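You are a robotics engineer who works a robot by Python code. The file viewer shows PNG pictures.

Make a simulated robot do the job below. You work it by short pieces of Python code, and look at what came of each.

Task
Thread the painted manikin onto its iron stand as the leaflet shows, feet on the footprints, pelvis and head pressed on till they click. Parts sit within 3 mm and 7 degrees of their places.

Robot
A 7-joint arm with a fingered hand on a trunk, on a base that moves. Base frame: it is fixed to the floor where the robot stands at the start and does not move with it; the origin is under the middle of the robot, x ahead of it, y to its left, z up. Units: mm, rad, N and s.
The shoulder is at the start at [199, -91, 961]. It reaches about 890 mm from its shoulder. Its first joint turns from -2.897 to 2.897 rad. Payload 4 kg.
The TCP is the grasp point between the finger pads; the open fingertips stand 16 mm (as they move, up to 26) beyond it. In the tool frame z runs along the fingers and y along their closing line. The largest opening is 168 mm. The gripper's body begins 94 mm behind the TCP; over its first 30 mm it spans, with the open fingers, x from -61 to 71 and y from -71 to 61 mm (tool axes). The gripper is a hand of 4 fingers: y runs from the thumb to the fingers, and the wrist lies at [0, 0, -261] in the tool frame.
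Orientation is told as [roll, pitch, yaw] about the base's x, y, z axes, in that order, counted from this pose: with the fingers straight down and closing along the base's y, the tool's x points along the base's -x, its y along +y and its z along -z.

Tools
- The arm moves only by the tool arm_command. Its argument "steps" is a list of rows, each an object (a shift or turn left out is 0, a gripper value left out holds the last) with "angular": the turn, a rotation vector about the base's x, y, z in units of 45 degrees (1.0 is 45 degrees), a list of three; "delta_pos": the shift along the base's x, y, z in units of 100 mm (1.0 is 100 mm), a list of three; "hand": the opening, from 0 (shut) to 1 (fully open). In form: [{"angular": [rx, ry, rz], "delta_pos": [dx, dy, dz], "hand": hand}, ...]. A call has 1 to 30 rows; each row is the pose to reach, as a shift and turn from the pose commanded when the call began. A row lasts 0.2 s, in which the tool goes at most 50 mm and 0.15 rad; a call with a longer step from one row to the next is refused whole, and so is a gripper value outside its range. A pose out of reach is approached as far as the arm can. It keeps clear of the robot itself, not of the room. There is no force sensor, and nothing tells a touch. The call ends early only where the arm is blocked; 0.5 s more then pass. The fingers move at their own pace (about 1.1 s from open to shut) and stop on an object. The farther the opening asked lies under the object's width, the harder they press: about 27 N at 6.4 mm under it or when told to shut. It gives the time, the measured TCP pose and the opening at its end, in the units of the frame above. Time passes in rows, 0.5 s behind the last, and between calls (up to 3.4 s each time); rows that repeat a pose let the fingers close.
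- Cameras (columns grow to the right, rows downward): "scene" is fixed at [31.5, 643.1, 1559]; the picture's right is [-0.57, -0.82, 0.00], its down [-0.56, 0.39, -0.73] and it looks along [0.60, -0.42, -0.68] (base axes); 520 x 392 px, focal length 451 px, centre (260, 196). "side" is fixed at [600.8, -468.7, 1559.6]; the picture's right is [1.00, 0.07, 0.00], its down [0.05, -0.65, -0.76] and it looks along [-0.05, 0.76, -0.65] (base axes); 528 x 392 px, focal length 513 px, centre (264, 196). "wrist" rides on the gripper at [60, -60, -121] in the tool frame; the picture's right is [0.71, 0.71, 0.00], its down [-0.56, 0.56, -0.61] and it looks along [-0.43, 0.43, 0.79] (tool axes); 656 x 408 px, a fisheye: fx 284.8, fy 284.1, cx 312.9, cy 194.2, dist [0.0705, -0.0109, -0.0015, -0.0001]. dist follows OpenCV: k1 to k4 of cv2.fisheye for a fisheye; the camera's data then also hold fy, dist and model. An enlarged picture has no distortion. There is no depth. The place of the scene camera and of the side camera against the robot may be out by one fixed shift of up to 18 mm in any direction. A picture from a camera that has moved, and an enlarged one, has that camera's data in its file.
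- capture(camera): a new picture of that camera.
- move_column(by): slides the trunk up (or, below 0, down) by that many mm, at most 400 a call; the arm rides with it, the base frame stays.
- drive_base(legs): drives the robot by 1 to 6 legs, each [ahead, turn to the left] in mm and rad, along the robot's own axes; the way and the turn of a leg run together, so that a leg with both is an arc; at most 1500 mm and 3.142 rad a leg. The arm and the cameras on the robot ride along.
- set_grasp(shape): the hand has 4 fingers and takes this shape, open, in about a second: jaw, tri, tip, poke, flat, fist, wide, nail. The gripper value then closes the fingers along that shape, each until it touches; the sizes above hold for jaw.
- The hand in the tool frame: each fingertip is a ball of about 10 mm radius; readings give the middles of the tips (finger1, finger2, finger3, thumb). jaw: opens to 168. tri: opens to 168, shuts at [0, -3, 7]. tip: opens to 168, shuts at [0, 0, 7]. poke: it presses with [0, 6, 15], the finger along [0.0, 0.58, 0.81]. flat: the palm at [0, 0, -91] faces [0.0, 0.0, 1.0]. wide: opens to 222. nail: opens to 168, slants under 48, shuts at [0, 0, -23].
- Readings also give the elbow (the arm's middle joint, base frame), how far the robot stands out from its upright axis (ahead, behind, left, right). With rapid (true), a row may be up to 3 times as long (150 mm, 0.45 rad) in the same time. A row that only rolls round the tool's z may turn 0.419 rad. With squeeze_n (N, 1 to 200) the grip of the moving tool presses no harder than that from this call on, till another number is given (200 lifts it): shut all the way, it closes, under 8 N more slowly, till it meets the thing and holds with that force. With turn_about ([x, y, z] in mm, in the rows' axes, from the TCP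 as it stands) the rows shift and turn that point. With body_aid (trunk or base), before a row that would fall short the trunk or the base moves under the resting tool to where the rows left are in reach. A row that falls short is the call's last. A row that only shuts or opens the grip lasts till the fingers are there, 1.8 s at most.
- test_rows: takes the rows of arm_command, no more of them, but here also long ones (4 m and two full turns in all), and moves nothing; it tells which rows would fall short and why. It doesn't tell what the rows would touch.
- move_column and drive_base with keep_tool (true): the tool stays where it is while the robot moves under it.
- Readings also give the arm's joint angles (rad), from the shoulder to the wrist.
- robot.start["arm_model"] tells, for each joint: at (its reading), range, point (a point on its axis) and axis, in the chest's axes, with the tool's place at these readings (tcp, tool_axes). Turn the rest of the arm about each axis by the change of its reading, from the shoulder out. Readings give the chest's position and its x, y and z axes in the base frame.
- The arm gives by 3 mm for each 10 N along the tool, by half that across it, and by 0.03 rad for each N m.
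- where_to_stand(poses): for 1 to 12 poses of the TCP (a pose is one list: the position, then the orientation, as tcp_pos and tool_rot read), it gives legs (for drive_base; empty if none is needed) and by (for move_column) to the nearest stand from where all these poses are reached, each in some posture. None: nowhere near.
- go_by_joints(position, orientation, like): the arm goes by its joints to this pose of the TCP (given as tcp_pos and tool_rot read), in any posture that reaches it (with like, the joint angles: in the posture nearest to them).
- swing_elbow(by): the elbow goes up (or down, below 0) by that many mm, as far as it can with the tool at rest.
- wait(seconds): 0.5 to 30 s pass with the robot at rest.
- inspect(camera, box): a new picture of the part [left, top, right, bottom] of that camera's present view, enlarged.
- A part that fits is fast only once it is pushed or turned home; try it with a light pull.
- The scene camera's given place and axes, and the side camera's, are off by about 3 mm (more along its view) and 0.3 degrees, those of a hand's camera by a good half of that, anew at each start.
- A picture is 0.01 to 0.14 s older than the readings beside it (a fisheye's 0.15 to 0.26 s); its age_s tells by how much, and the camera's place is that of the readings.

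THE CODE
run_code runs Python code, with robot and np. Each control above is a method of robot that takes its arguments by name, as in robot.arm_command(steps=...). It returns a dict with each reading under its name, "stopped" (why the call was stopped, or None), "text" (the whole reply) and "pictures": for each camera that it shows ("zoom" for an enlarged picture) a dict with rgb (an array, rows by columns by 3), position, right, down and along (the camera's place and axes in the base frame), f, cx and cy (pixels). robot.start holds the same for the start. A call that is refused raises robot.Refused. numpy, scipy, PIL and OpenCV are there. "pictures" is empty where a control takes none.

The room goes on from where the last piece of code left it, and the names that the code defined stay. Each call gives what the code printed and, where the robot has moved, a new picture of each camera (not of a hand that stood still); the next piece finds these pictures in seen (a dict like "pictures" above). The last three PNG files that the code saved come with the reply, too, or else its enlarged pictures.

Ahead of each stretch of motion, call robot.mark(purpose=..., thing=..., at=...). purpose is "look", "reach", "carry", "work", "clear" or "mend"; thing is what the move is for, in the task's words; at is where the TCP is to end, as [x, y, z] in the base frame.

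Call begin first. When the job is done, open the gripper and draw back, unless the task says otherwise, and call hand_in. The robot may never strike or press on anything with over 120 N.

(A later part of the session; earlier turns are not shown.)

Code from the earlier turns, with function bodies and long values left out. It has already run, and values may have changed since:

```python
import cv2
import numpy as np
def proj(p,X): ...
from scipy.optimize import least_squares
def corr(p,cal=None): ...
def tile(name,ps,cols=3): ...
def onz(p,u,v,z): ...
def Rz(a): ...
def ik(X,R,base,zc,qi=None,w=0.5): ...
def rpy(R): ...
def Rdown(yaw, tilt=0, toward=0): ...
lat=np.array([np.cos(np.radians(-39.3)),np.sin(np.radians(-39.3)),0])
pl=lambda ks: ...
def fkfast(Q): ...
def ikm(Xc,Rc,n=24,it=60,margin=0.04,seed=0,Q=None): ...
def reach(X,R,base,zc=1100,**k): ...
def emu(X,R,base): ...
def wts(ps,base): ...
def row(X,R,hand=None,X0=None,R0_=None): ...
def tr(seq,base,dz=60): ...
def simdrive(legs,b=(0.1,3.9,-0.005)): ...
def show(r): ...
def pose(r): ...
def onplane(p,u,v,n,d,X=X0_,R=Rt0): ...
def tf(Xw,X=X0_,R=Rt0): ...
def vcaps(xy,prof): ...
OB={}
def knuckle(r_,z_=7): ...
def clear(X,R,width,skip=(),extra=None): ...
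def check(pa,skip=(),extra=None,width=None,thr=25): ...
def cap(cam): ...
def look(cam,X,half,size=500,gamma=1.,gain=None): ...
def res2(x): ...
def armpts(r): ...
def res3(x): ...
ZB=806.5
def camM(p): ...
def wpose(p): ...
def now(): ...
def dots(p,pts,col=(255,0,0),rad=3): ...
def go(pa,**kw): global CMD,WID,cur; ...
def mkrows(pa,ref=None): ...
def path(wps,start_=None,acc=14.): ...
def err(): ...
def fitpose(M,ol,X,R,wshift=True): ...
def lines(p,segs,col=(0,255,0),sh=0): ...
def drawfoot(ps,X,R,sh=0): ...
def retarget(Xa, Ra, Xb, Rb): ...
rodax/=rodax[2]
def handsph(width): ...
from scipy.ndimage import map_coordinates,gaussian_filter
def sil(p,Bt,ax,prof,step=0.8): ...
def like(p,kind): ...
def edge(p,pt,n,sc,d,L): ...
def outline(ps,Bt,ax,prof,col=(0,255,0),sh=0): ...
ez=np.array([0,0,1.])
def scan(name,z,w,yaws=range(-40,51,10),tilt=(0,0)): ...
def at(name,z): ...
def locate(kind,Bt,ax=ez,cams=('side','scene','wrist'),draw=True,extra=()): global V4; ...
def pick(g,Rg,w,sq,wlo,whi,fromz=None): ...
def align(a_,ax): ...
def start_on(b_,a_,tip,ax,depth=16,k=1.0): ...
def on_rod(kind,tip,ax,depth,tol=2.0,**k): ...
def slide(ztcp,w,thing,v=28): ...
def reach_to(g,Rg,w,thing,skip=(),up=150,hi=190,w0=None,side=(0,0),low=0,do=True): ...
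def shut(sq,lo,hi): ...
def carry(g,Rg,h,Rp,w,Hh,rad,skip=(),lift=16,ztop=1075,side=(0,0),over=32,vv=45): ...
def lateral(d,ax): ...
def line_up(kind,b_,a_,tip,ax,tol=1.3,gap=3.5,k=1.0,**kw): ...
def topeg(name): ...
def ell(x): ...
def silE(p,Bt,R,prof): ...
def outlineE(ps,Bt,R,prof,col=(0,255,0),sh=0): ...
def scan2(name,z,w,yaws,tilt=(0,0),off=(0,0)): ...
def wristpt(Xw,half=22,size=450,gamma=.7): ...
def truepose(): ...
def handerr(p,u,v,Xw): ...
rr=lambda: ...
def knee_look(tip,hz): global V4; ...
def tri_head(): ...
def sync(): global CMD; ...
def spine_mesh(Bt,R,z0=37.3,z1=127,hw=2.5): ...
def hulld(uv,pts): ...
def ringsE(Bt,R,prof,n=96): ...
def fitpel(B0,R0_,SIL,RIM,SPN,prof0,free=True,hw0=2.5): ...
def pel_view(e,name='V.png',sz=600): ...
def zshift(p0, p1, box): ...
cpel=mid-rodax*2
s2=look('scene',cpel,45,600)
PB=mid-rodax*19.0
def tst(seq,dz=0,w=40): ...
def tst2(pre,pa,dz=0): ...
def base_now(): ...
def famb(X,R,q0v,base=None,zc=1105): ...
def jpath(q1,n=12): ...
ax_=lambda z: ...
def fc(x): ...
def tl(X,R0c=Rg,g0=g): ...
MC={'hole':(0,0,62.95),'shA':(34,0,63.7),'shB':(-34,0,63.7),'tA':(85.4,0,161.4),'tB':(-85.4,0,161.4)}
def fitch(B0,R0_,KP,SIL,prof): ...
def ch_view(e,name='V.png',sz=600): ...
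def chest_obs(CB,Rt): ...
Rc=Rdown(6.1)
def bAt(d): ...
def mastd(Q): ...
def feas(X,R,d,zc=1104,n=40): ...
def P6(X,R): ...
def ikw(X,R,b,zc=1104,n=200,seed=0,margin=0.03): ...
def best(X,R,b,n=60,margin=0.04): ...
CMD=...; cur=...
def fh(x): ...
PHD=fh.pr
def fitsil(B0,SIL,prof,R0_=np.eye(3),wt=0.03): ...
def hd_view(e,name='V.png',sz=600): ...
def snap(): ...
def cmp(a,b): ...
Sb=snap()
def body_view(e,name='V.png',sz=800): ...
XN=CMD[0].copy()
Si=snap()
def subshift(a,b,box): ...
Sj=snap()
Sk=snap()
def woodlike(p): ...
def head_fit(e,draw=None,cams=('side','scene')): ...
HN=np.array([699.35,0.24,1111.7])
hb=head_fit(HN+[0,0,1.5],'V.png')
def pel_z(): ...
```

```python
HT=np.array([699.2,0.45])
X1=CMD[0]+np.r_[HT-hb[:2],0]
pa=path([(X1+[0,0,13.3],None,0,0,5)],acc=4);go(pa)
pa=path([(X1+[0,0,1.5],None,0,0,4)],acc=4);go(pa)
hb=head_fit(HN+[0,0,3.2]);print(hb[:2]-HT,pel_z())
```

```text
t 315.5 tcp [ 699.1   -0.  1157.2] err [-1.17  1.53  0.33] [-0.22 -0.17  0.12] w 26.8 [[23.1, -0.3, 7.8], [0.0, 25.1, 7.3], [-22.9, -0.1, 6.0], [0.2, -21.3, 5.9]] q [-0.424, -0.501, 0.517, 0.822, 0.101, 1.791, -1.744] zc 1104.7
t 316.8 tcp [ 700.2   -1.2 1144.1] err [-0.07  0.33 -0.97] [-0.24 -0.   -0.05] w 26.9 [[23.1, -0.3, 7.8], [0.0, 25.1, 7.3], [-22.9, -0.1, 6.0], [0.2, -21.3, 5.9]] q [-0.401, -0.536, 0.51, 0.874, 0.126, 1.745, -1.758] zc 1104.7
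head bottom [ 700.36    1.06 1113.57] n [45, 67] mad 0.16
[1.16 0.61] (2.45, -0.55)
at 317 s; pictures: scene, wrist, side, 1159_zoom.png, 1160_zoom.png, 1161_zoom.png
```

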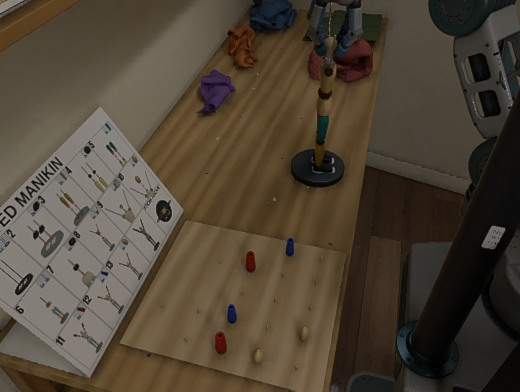

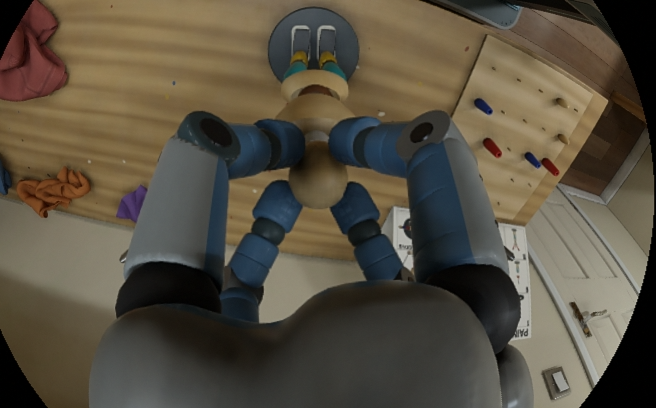

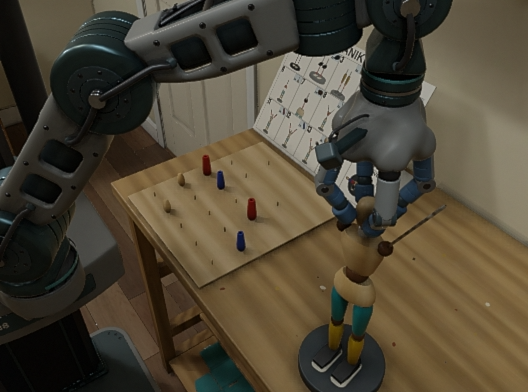

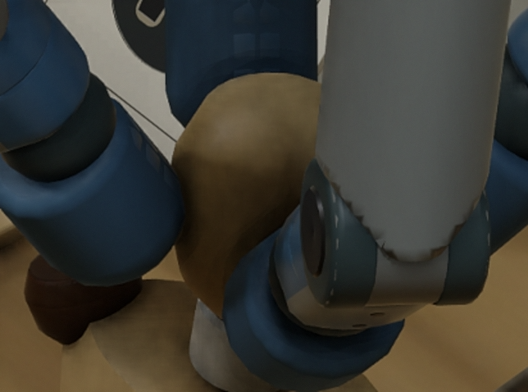

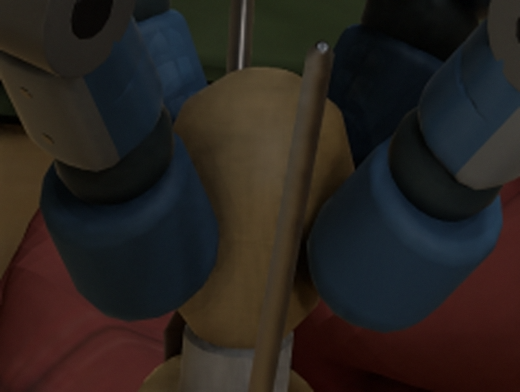

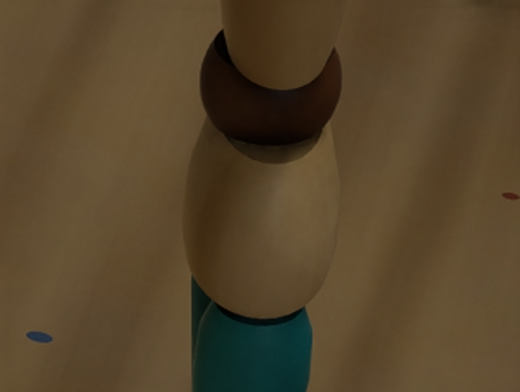

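```python
go([(CMD[0]+np.r_[(HT-hb[:2])*0.85,0],CMD[1],0)])
hb=head_fit(HN+[0,0,2.2],'V.png');print(hb[:2]-HT,pel_z())
```

```text
t 317.3 tcp [ 699.3   -0.4 1144.1] err [ 0.01  1.64 -0.97] [-0.11 -0.1   0.06] w 26.9 [[23.1, -0.3, 7.8], [0.0, 25.1, 7.3], [-22.9, -0.1, 6.0], [0.2, -21.3, 5.9]] q [-0.4, -0.539, 0.506, 0.88, 0.127, 1.744, -1.759] zc 1104.7
head bottom [ 699.2     0.61 1113.98] n [44, 67] mad 0.16
[-0.    0.16] (2.75, -0.6)
at 317 s; pictures: scene, wrist, side, V.png
```

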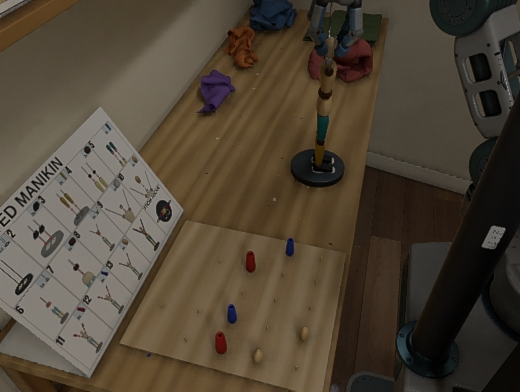

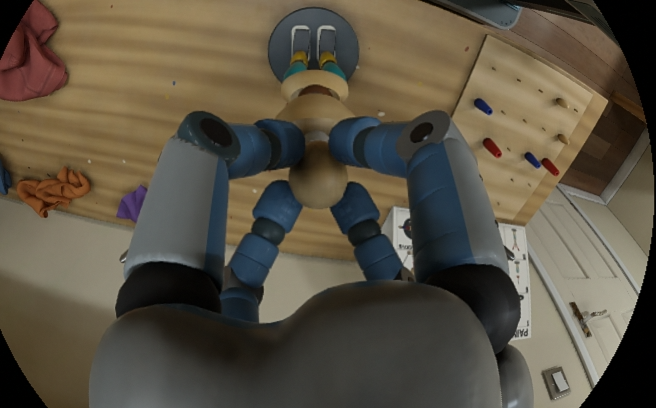

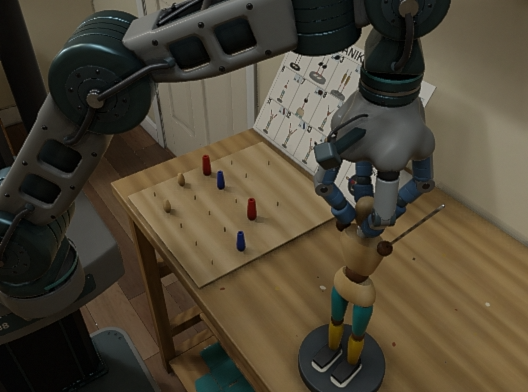

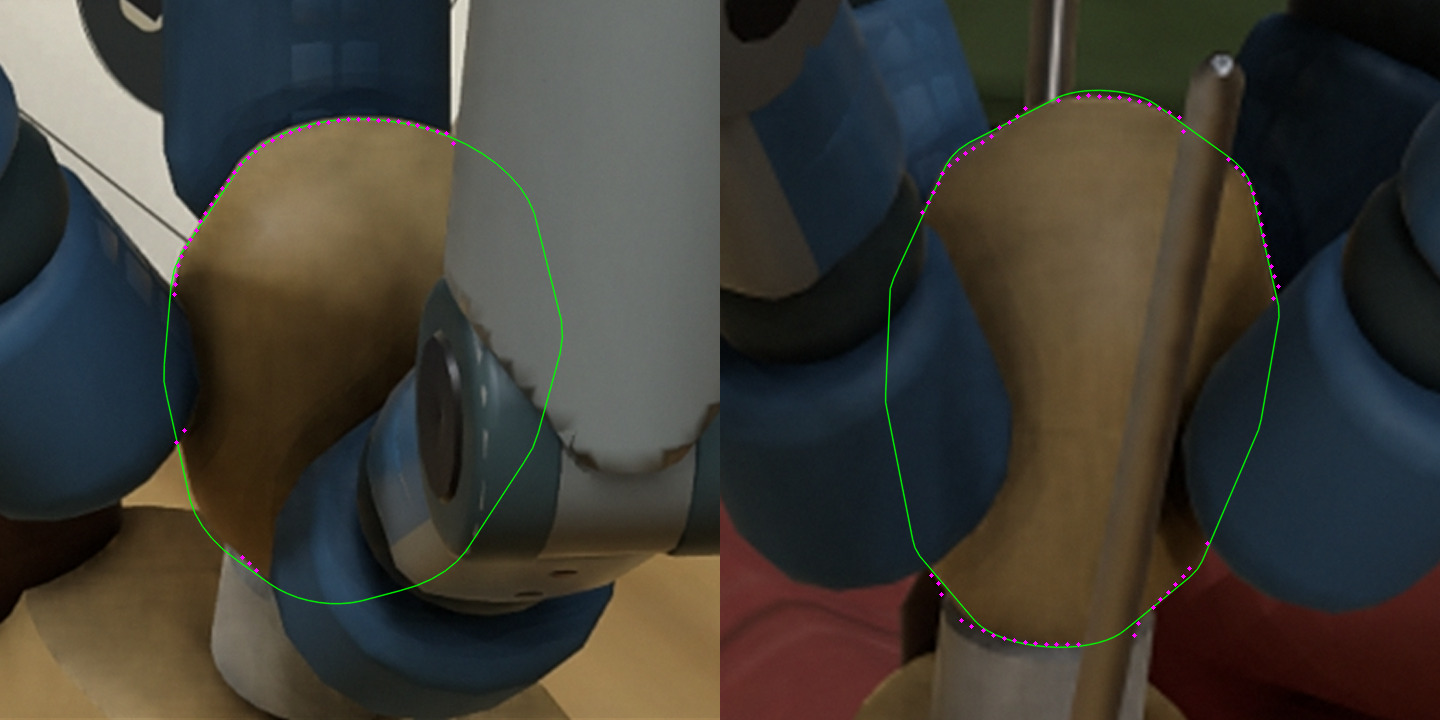

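```python
def col(dz):
    global cur,CMD
    z0_=cur['chest position'][2];cur=robot.move_column(by=dz);CMD=(CMD[0]+[0,0,dz],CMD[1])
    hb=head_fit(HN+[0,0,0.5]);print('col',dz,'chest',z0_,cur['chest position'][2],'tcp',cur['tcp_pos'],'head off',hb[:2]-HT,'pelvis',pel_z(),cur['time_s']);return hb
hb=col(-4.0)
```

```text
head bottom [ 699.34    0.12 1111.44] n [45, 61] mad 0.16
col -4.0 chest 1104.7 1103.8 tcp [700.0, -2.5, 1140.8] head off [ 0.14 -0.33] pelvis (0.18, -0.35) 318.0
at 318 s; pictures: scene, wrist, side, 1169_zoom.png, 1170_zoom.png, 1171_zoom.png
```

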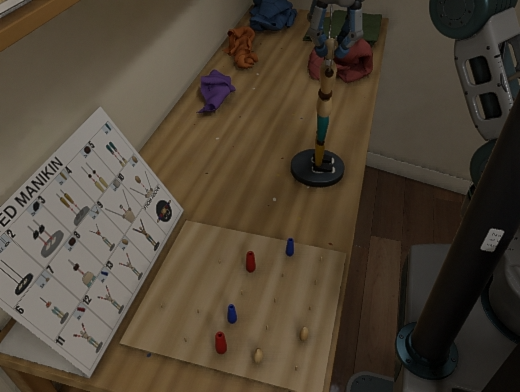

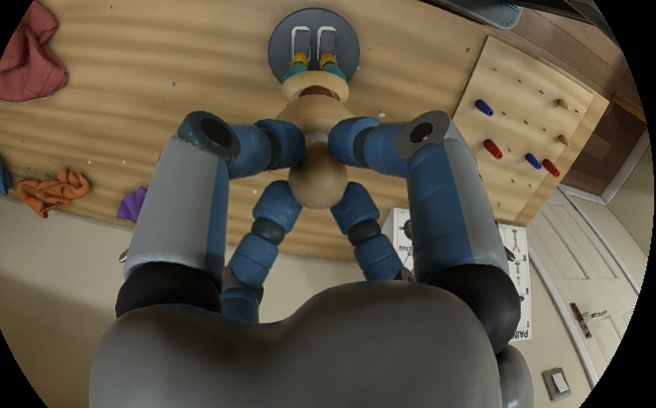

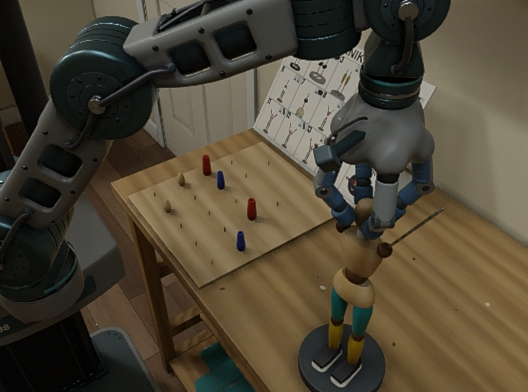

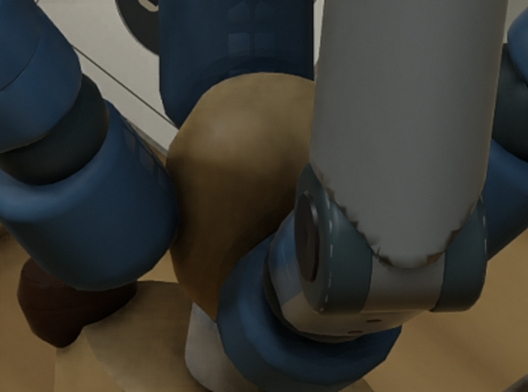

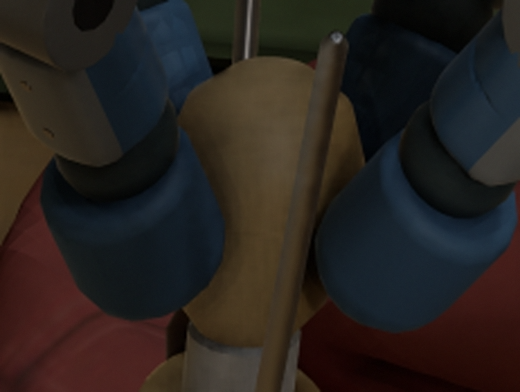

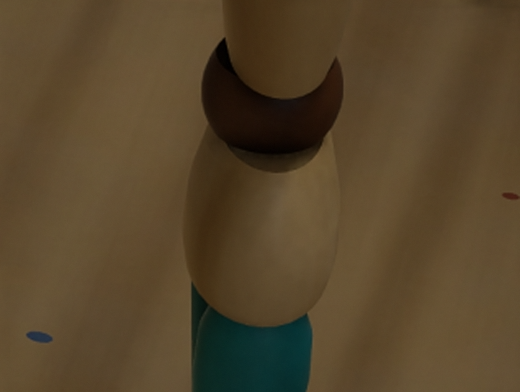

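```python
print(cur['joint angles'],cur['trunk travel left (down, up)'])
Sl=snap()
hb=col(-1.5);print(cur['joint angles']);Sm=snap();print(cmp(Sl,Sm))
tile('X2.png',[Sl[1],Sm[1]],2);
```

```text
[-0.382, -0.559, 0.515, 0.862, 0.122, 1.751, -1.749] [-585.0, 5.0]
head bottom [ 698.33    1.03 1110.97] n [42, 64] mad 0.16
col -1.5 chest 1103.8 1103.9 tcp [699.0, -1.0, 1141.0] head off [-0.87  0.58] pelvis (-0.53, -0.4) 318.5
[-0.377, -0.569, 0.511, 0.873, 0.131, 1.745, -1.754]
('head', (0, 9, 0.95), 'pelvis', (0, 6, 1.0), 'stand', (0, 0, 1.0))
at 319 s; pictures: scene, wrist, side, X2.png
```

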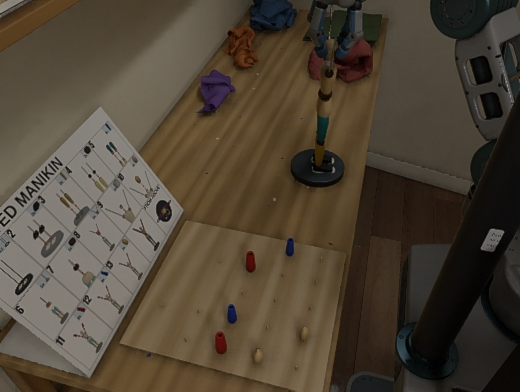

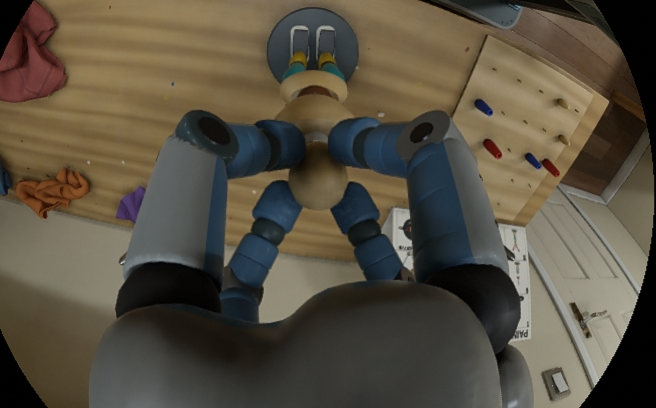

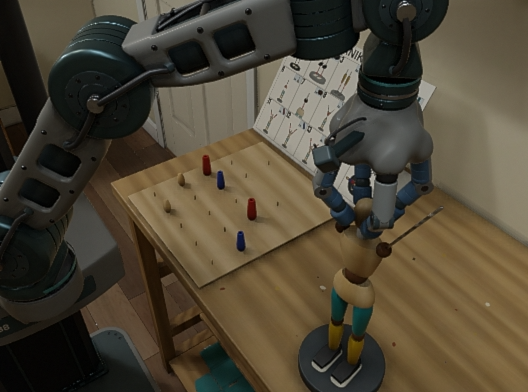

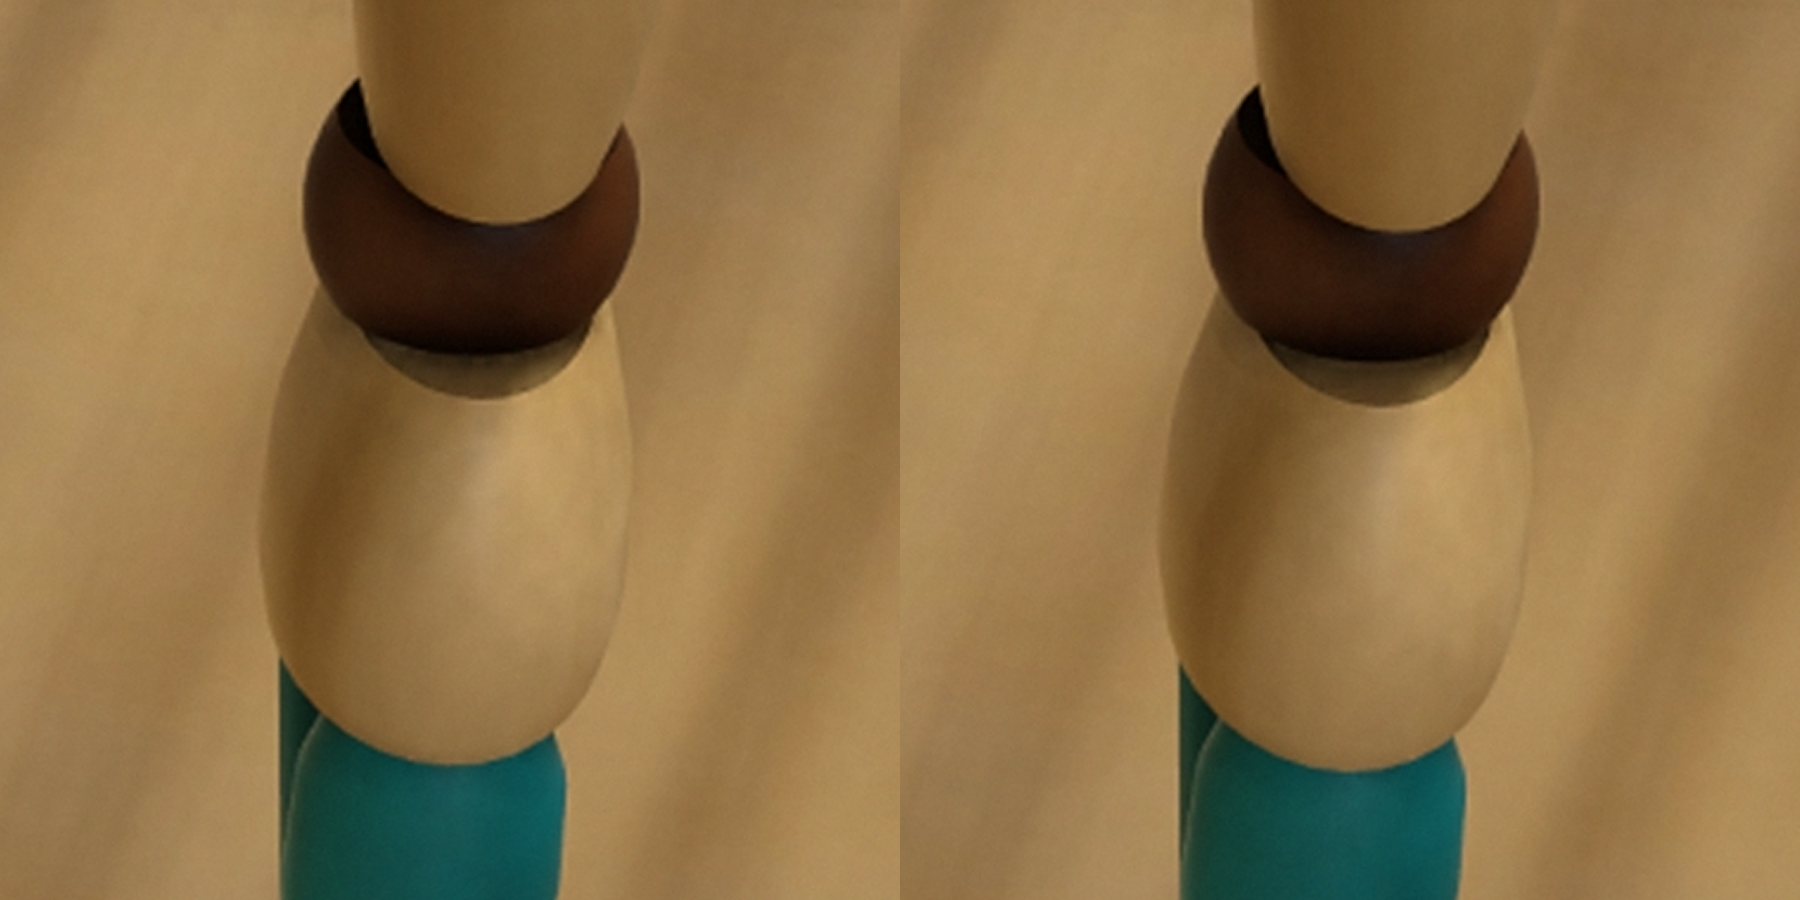

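```python
go(path([(CMD[0]+[0,0,4.2],None,0,0,2)],acc=2));So=snap()
print(cmp(Sm,So),pel_z());hb=head_fit(HN+[0,0,0.5],'V.png');print(hb[:2]-HT)
```

```text
t 320.2 tcp [ 699.5   -1.5 1143.6] err [ 0.21  0.54 -0.17] [-0.17 -0.11  0.12] w 28.8 [[23.1, -0.3, 7.8], [0.0, 25.1, 7.3], [-22.9, -0.1, 6.0], [0.2, -21.3, 5.9]] q [-0.386, -0.553, 0.517, 0.853, 0.122, 1.761, -1.752] zc 1103.7
('head', (-2, -25, 0.9), 'pelvis', (1, -22, 0.95), 'stand', (0, 0, 1.0)) (1.99, -0.15)
head bottom [ 699.44    0.51 1113.13] n [44, 65] mad 0.15
[0.24 0.06]
at 320 s; pictures: scene, wrist, side, V.png
```

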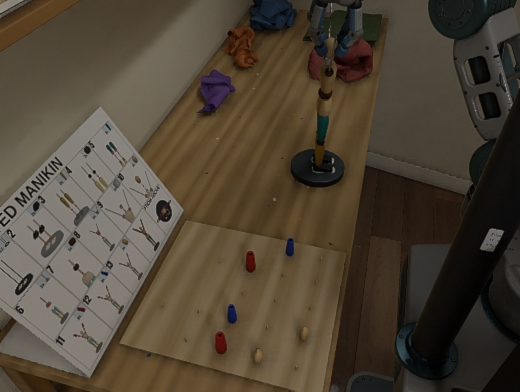

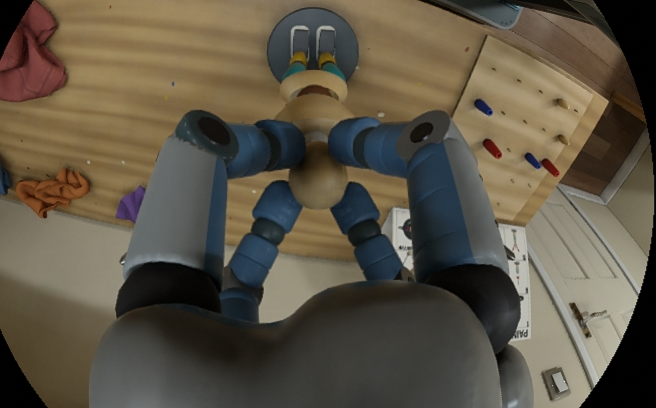

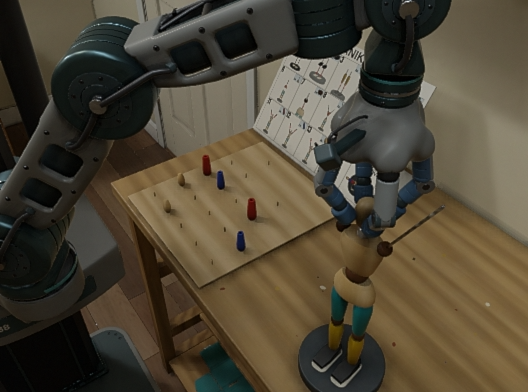

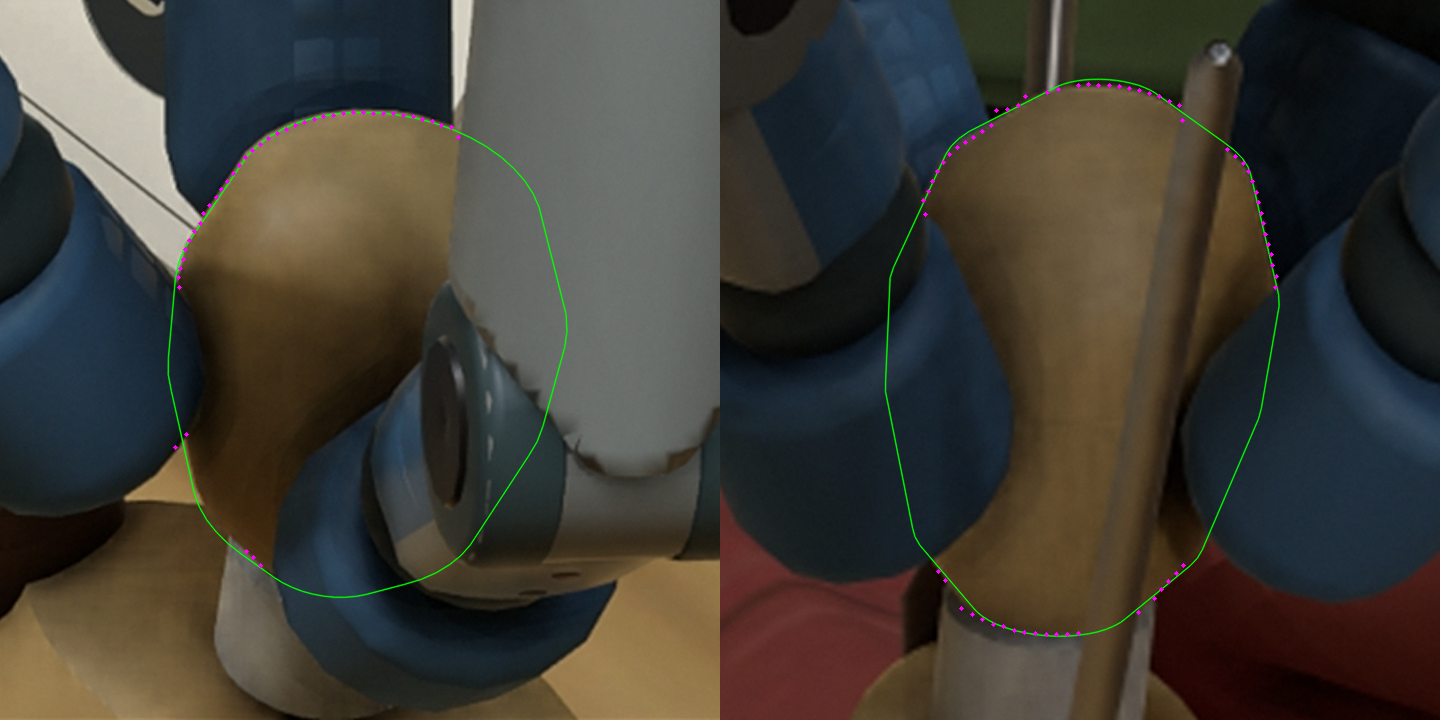

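```python
X1=CMD[0].copy()
go(path([(np.r_[X1[:2],1157.0],None,0,0,5)],acc=4),squeeze_n=3.5)
go(path([(np.r_[X1[:2],1145.0],None,0,0,4)],acc=4))
hb=head_fit(HN+[0,0,2.8]);pz=pel_z();print(hb[:2]-HT,pz)
zfree=1145.0-0.5*(pz[0]+(hb[2]-1111.45));print('command at home level',zfree)
```

```text
t 321.4 tcp [ 700.6   -0.6 1155.1] err [ 1.31  1.44 -1.9 ] [-0.16 -0.22  0.12] w 27.7 [[23.1, -0.3, 7.8], [0.0, 25.1, 7.3], [-22.9, -0.1, 6.0], [0.2, -21.3, 5.9]] q [-0.417, -0.51, 0.527, 0.792, 0.094, 1.81, -1.735] zc 1103.8
t 322.6 tcp [ 699.9   -1.8 1144.8] err [ 0.61  0.24 -0.2 ] [-0.17 -0.11  0.12] w 27.7 [[23.1, -0.3, 7.8], [0.0, 25.1, 7.3], [-22.9, -0.1, 6.0], [0.2, -21.3, 5.9]] q [-0.391, -0.548, 0.517, 0.848, 0.115, 1.763, -1.747] zc 1103.8
head bottom [ 699.7     0.31 1113.79] n [44, 67] mad 0.15
[ 0.5  -0.14] (2.75, -0.6)
command at home level 1142.4564434372833
at 323 s; pictures: scene, wrist, side, 1194_zoom.png, 1195_zoom.png, 1196_zoom.png
```

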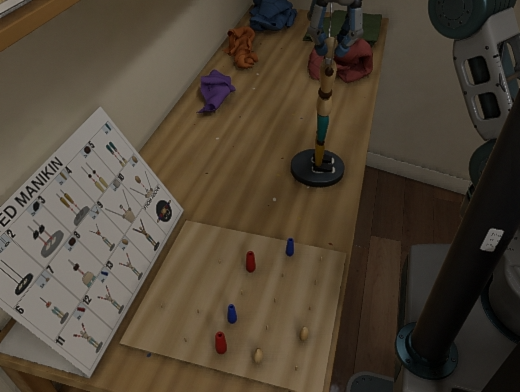

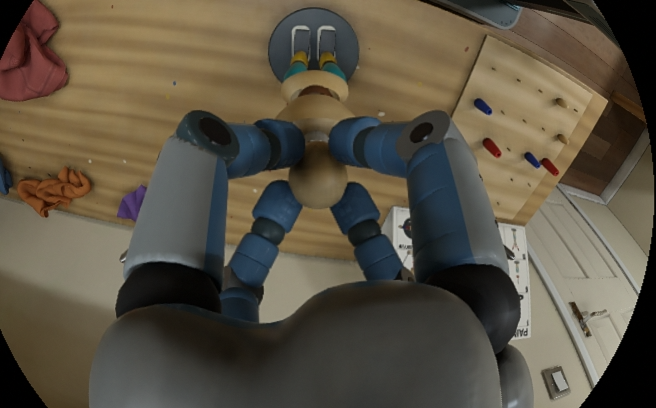

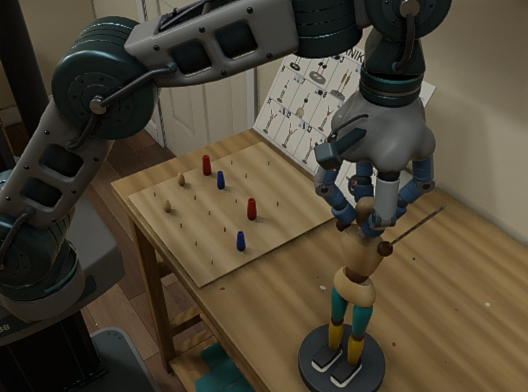

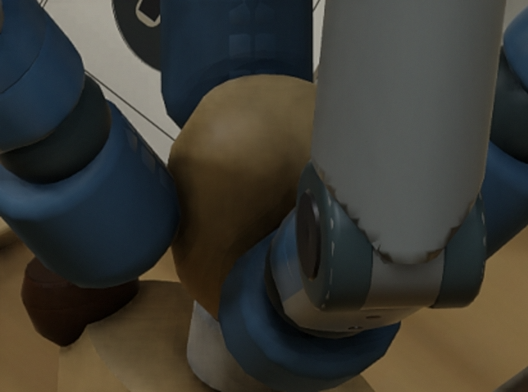

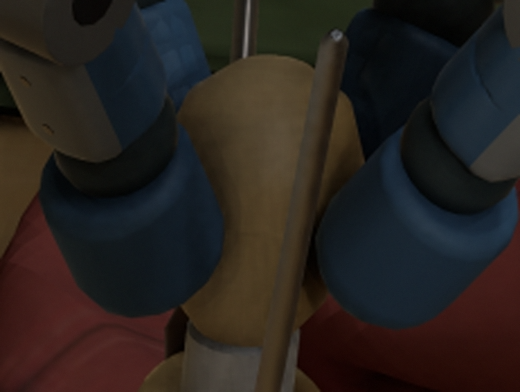

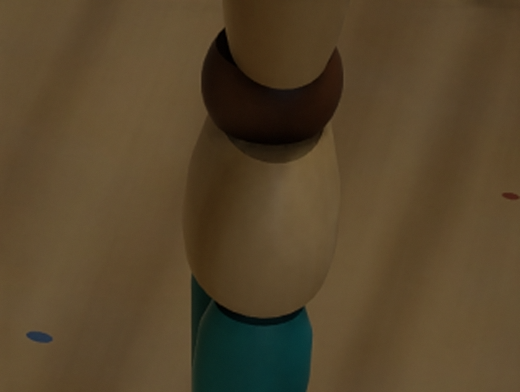

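```python
go(path([(np.r_[X1[:2]+[-0.2,0.1],zfree-1.7],None,0,0,1.5)],acc=2))
hb=head_fit(HN+[0,0,0.0]);pz=pel_z();print(hb[:2]-HT,pz);Sp=snap();print(cmp(Sb,Sp))
tile('X2.png',[Sb[1],Sp[1]],2);
```

```text
t 323.5 tcp [ 700.4   -2.2 1140.9] err [ 1.31 -0.26  0.14] [-0.16 -0.17  0.01] w 27.7 [[23.1, -0.3, 7.8], [0.4, 25.5, 6.3], [-22.9, -0.1, 6.0], [0.2, -21.3, 5.9]] q [-0.379, -0.562, 0.511, 0.869, 0.127, 1.747, -1.754] zc 1103.9
head bottom [ 699.23   -0.06 1111.4 ] n [45, 67] mad 0.17
[ 0.03 -0.51] (0.18, -0.35)
('head', (-13, -4, 0.24), 'pelvis', (0, -7, 1.0), 'stand', (0, 0, 1.0))
at 324 s; pictures: scene, wrist, side, X2.png
```

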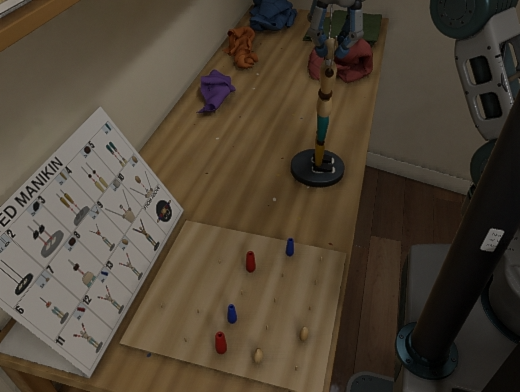

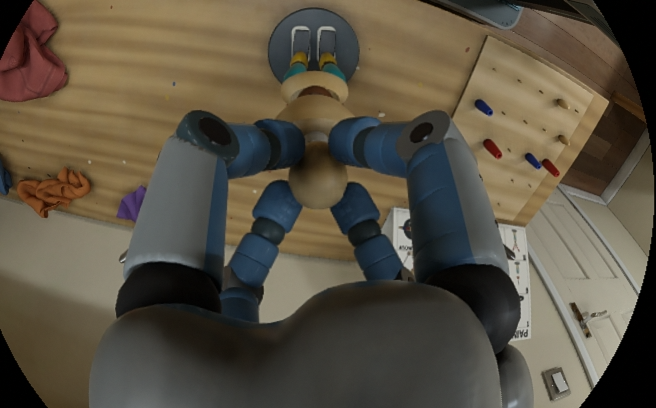

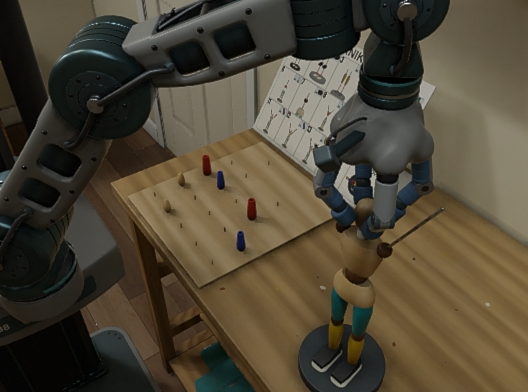

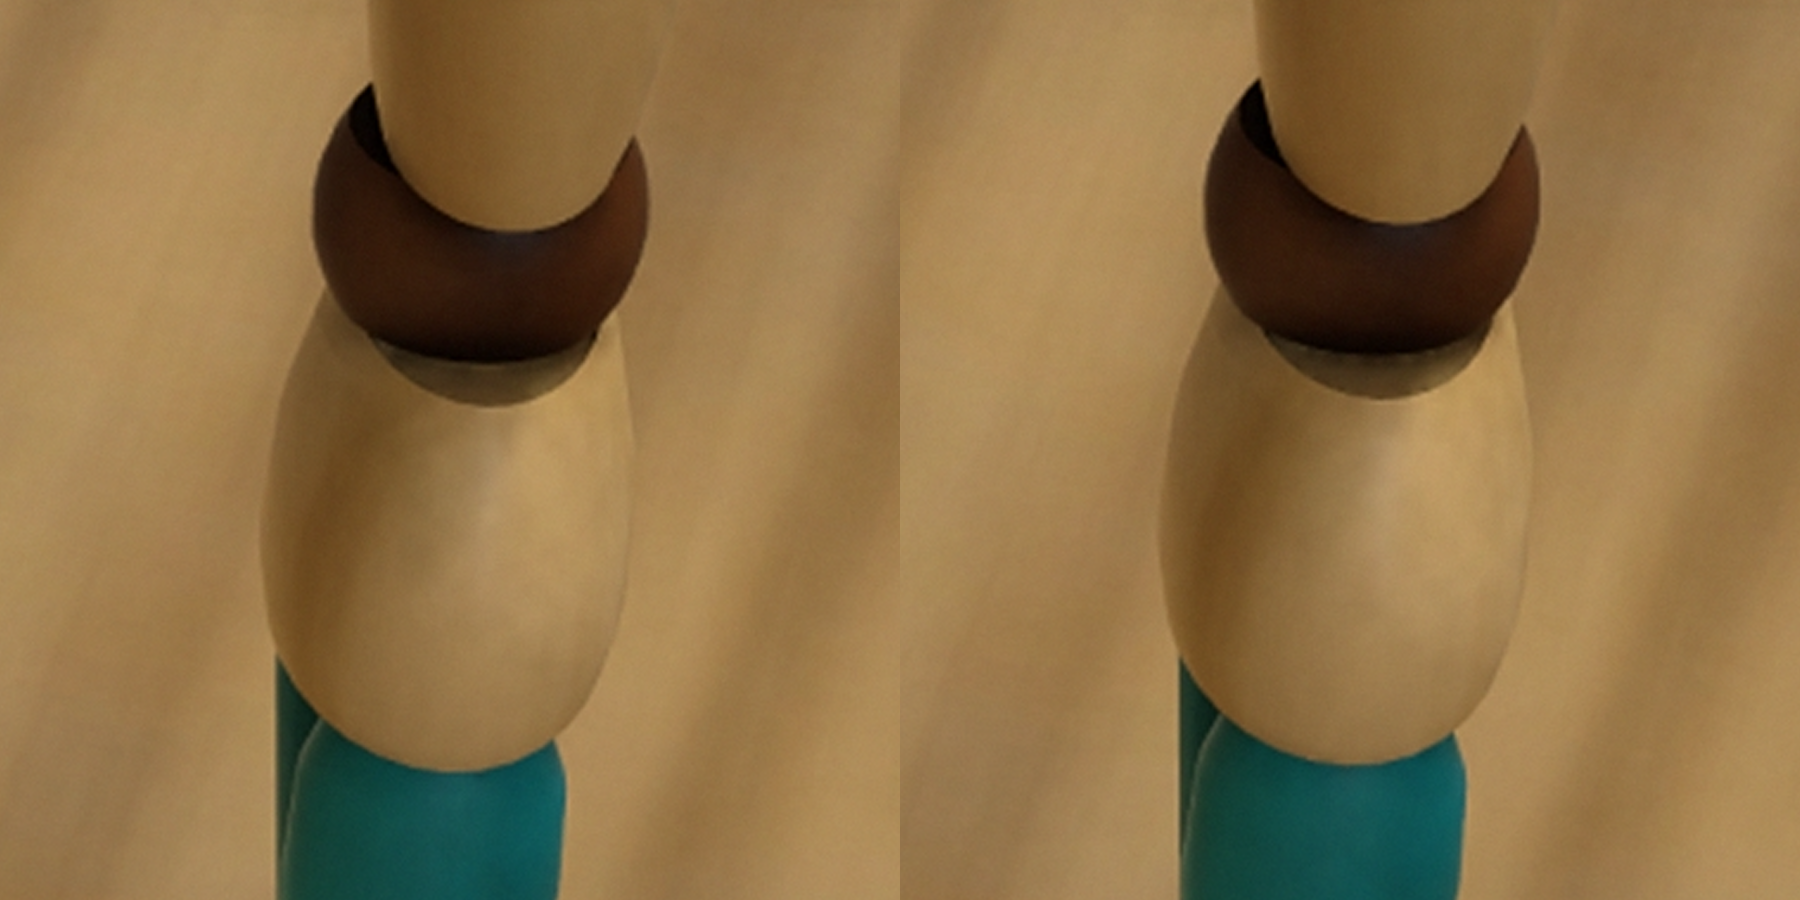

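```python
print(cmp(Sl,Sp))
robot.mark(purpose='clear',thing='head',at=[float(v) for v in np.r_[HT,1185]])
go([(CMD[0],CMD[1],48)])
hb=head_fit(HN+[0,0,0.0],'V.png');pz=pel_z();print(hb[:2]-HT,pz);Sq=snap();print(cmp(Sp,Sq))
```

```text
('head', (1, 0, 0.99), 'pelvis', (0, 0, 1.0), 'stand', (0, 0, 1.0))
t 324.5 tcp [ 699.9   -1.7 1140.8] err [0.81 0.24 0.04] [-0.18 -0.05  0.01] w 48.6 [[33.9, -0.5, 6.6], [0.1, 34.1, 7.0], [-33.2, 0.9, 7.2], [-0.2, -33.5, 5.9]] q [-0.379, -0.564, 0.511, 0.873, 0.127, 1.745, -1.754] zc 1103.8
head bottom [ 699.49    0.04 1111.47] n [51, 100] mad 0.13
[ 0.29 -0.41] (0.18, -0.35)
('head', (-1, 0, 0.99), 'pelvis', (0, 0, 1.0), 'stand', (0, 0, 1.0))
at 325 s; pictures: scene, wrist, side, V.png
```

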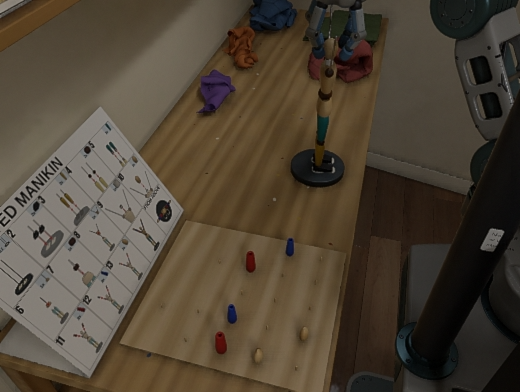

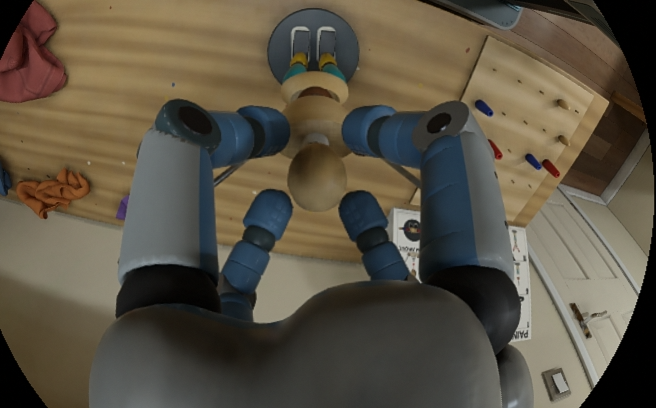

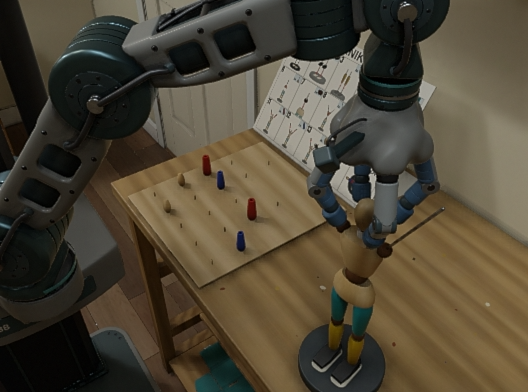

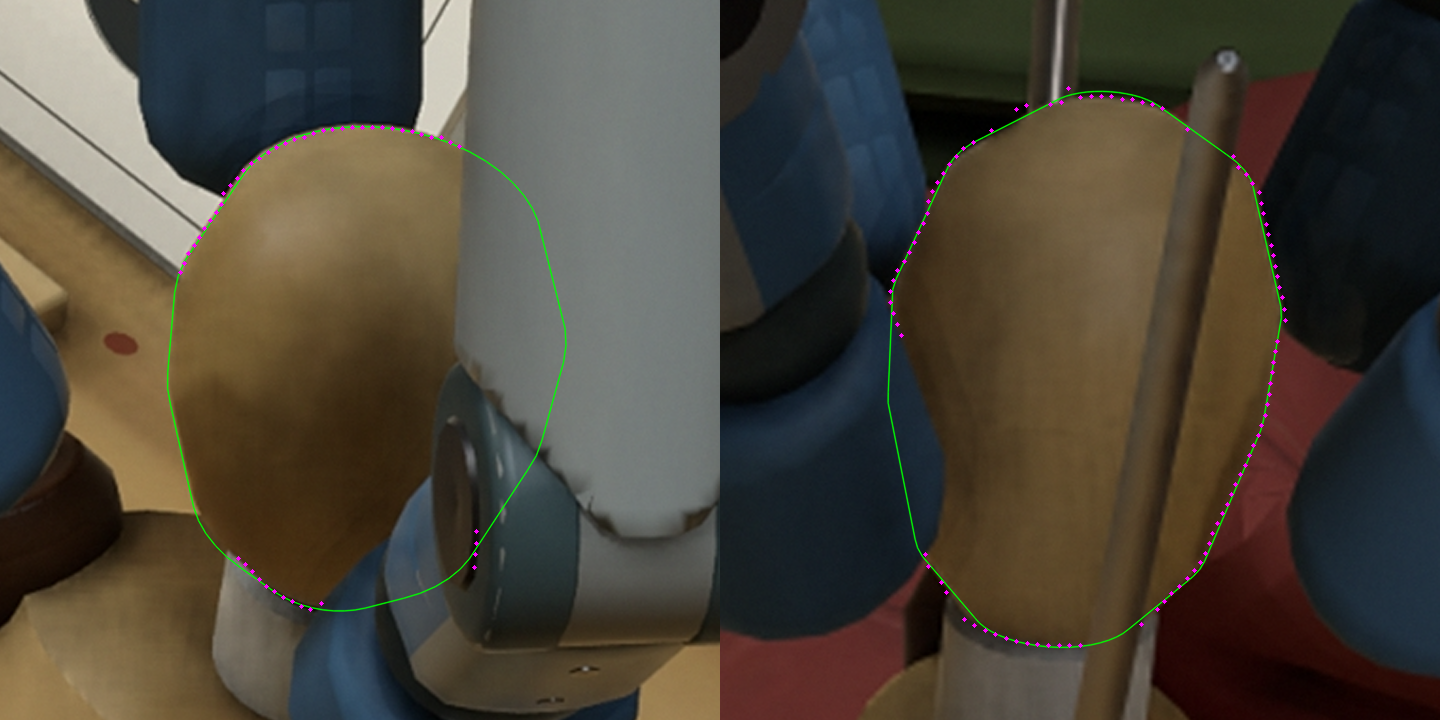

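```python
PZ0=pel_z();HB0=hb.copy();SQ=Sq
CB=np.array([699.5,0.2,1035.8]);Rt=Rz(-38.9);chest_obs(CB,Rt)
OB['head']=[(HB0+[0,0,17],HB0+[0,0,27],16.2)];OB['neck']=[(HB0-[0,0,9],HB0-[0,0,5],9.5)];OB['spine']=[(PB,HB0,4.2)]
g=at('red2',ZB+31);Rg=Rdown(0)
A0=np.r_[HB0[:2],1186]
pa=path([(A0,Rc,52,14,30),(A0-lat*165,Rc,50,35,40),(np.r_[g[:2]+[6,-25],1030],Rg,34,110,45),(g+[0,0,35],Rg,34,8,30),(g,Rg,34,0,12)])
ok=check(pa,skip=('red2',))
if ok:
    robot.mark(purpose='reach',thing='red upper arm',at=[float(v) for v in g]);go(pa,squeeze_n=10)
    b_,a_=locate('red',at('red2',ZB));print(b_-pose(cur)[0])
    pts=[CB+Rt@np.array(MC[k],float) for k in ('tB','tA','shB','shA')]
    ps=[look(c,x,16,400) for c in ('side','scene') for x in pts]
    for p in ps: dots(p,pts,(255,0,255))
    W=tile('W.png',ps,4)
```

```text
22 rows; clearances {'head': (np.float64(6.9), 0), 'board': (np.float64(11.5), 21), 'arms': (np.float64(11.9), 5)}
every row is in reach
t 329.4 tcp [524.1 330.7 836.4] err [-0.29  0.87 -1.1 ] [0. 0. 0.] w 34.4 [[25.6, 0.2, 7.3], [0.8, 25.8, 5.9], [-26.6, 0.2, 6.4], [-0.6, -25.6, 6.0]] q [-0.667, -1.124, 0.618, 1.829, -0.002, 0.695, -0.672] zc 1103.8
bottom [524.5  329.72 805.94] axis tilt [ 0.03  0.58 -0.  ] wshift [-0.1  -0.95  0.33] score [np.float64(0.24), np.float64(0.59), np.float64(0.48)]
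[  0.4   -0.98 -30.46]
at 329 s; pictures: scene, wrist, side, V.png, W.png
```

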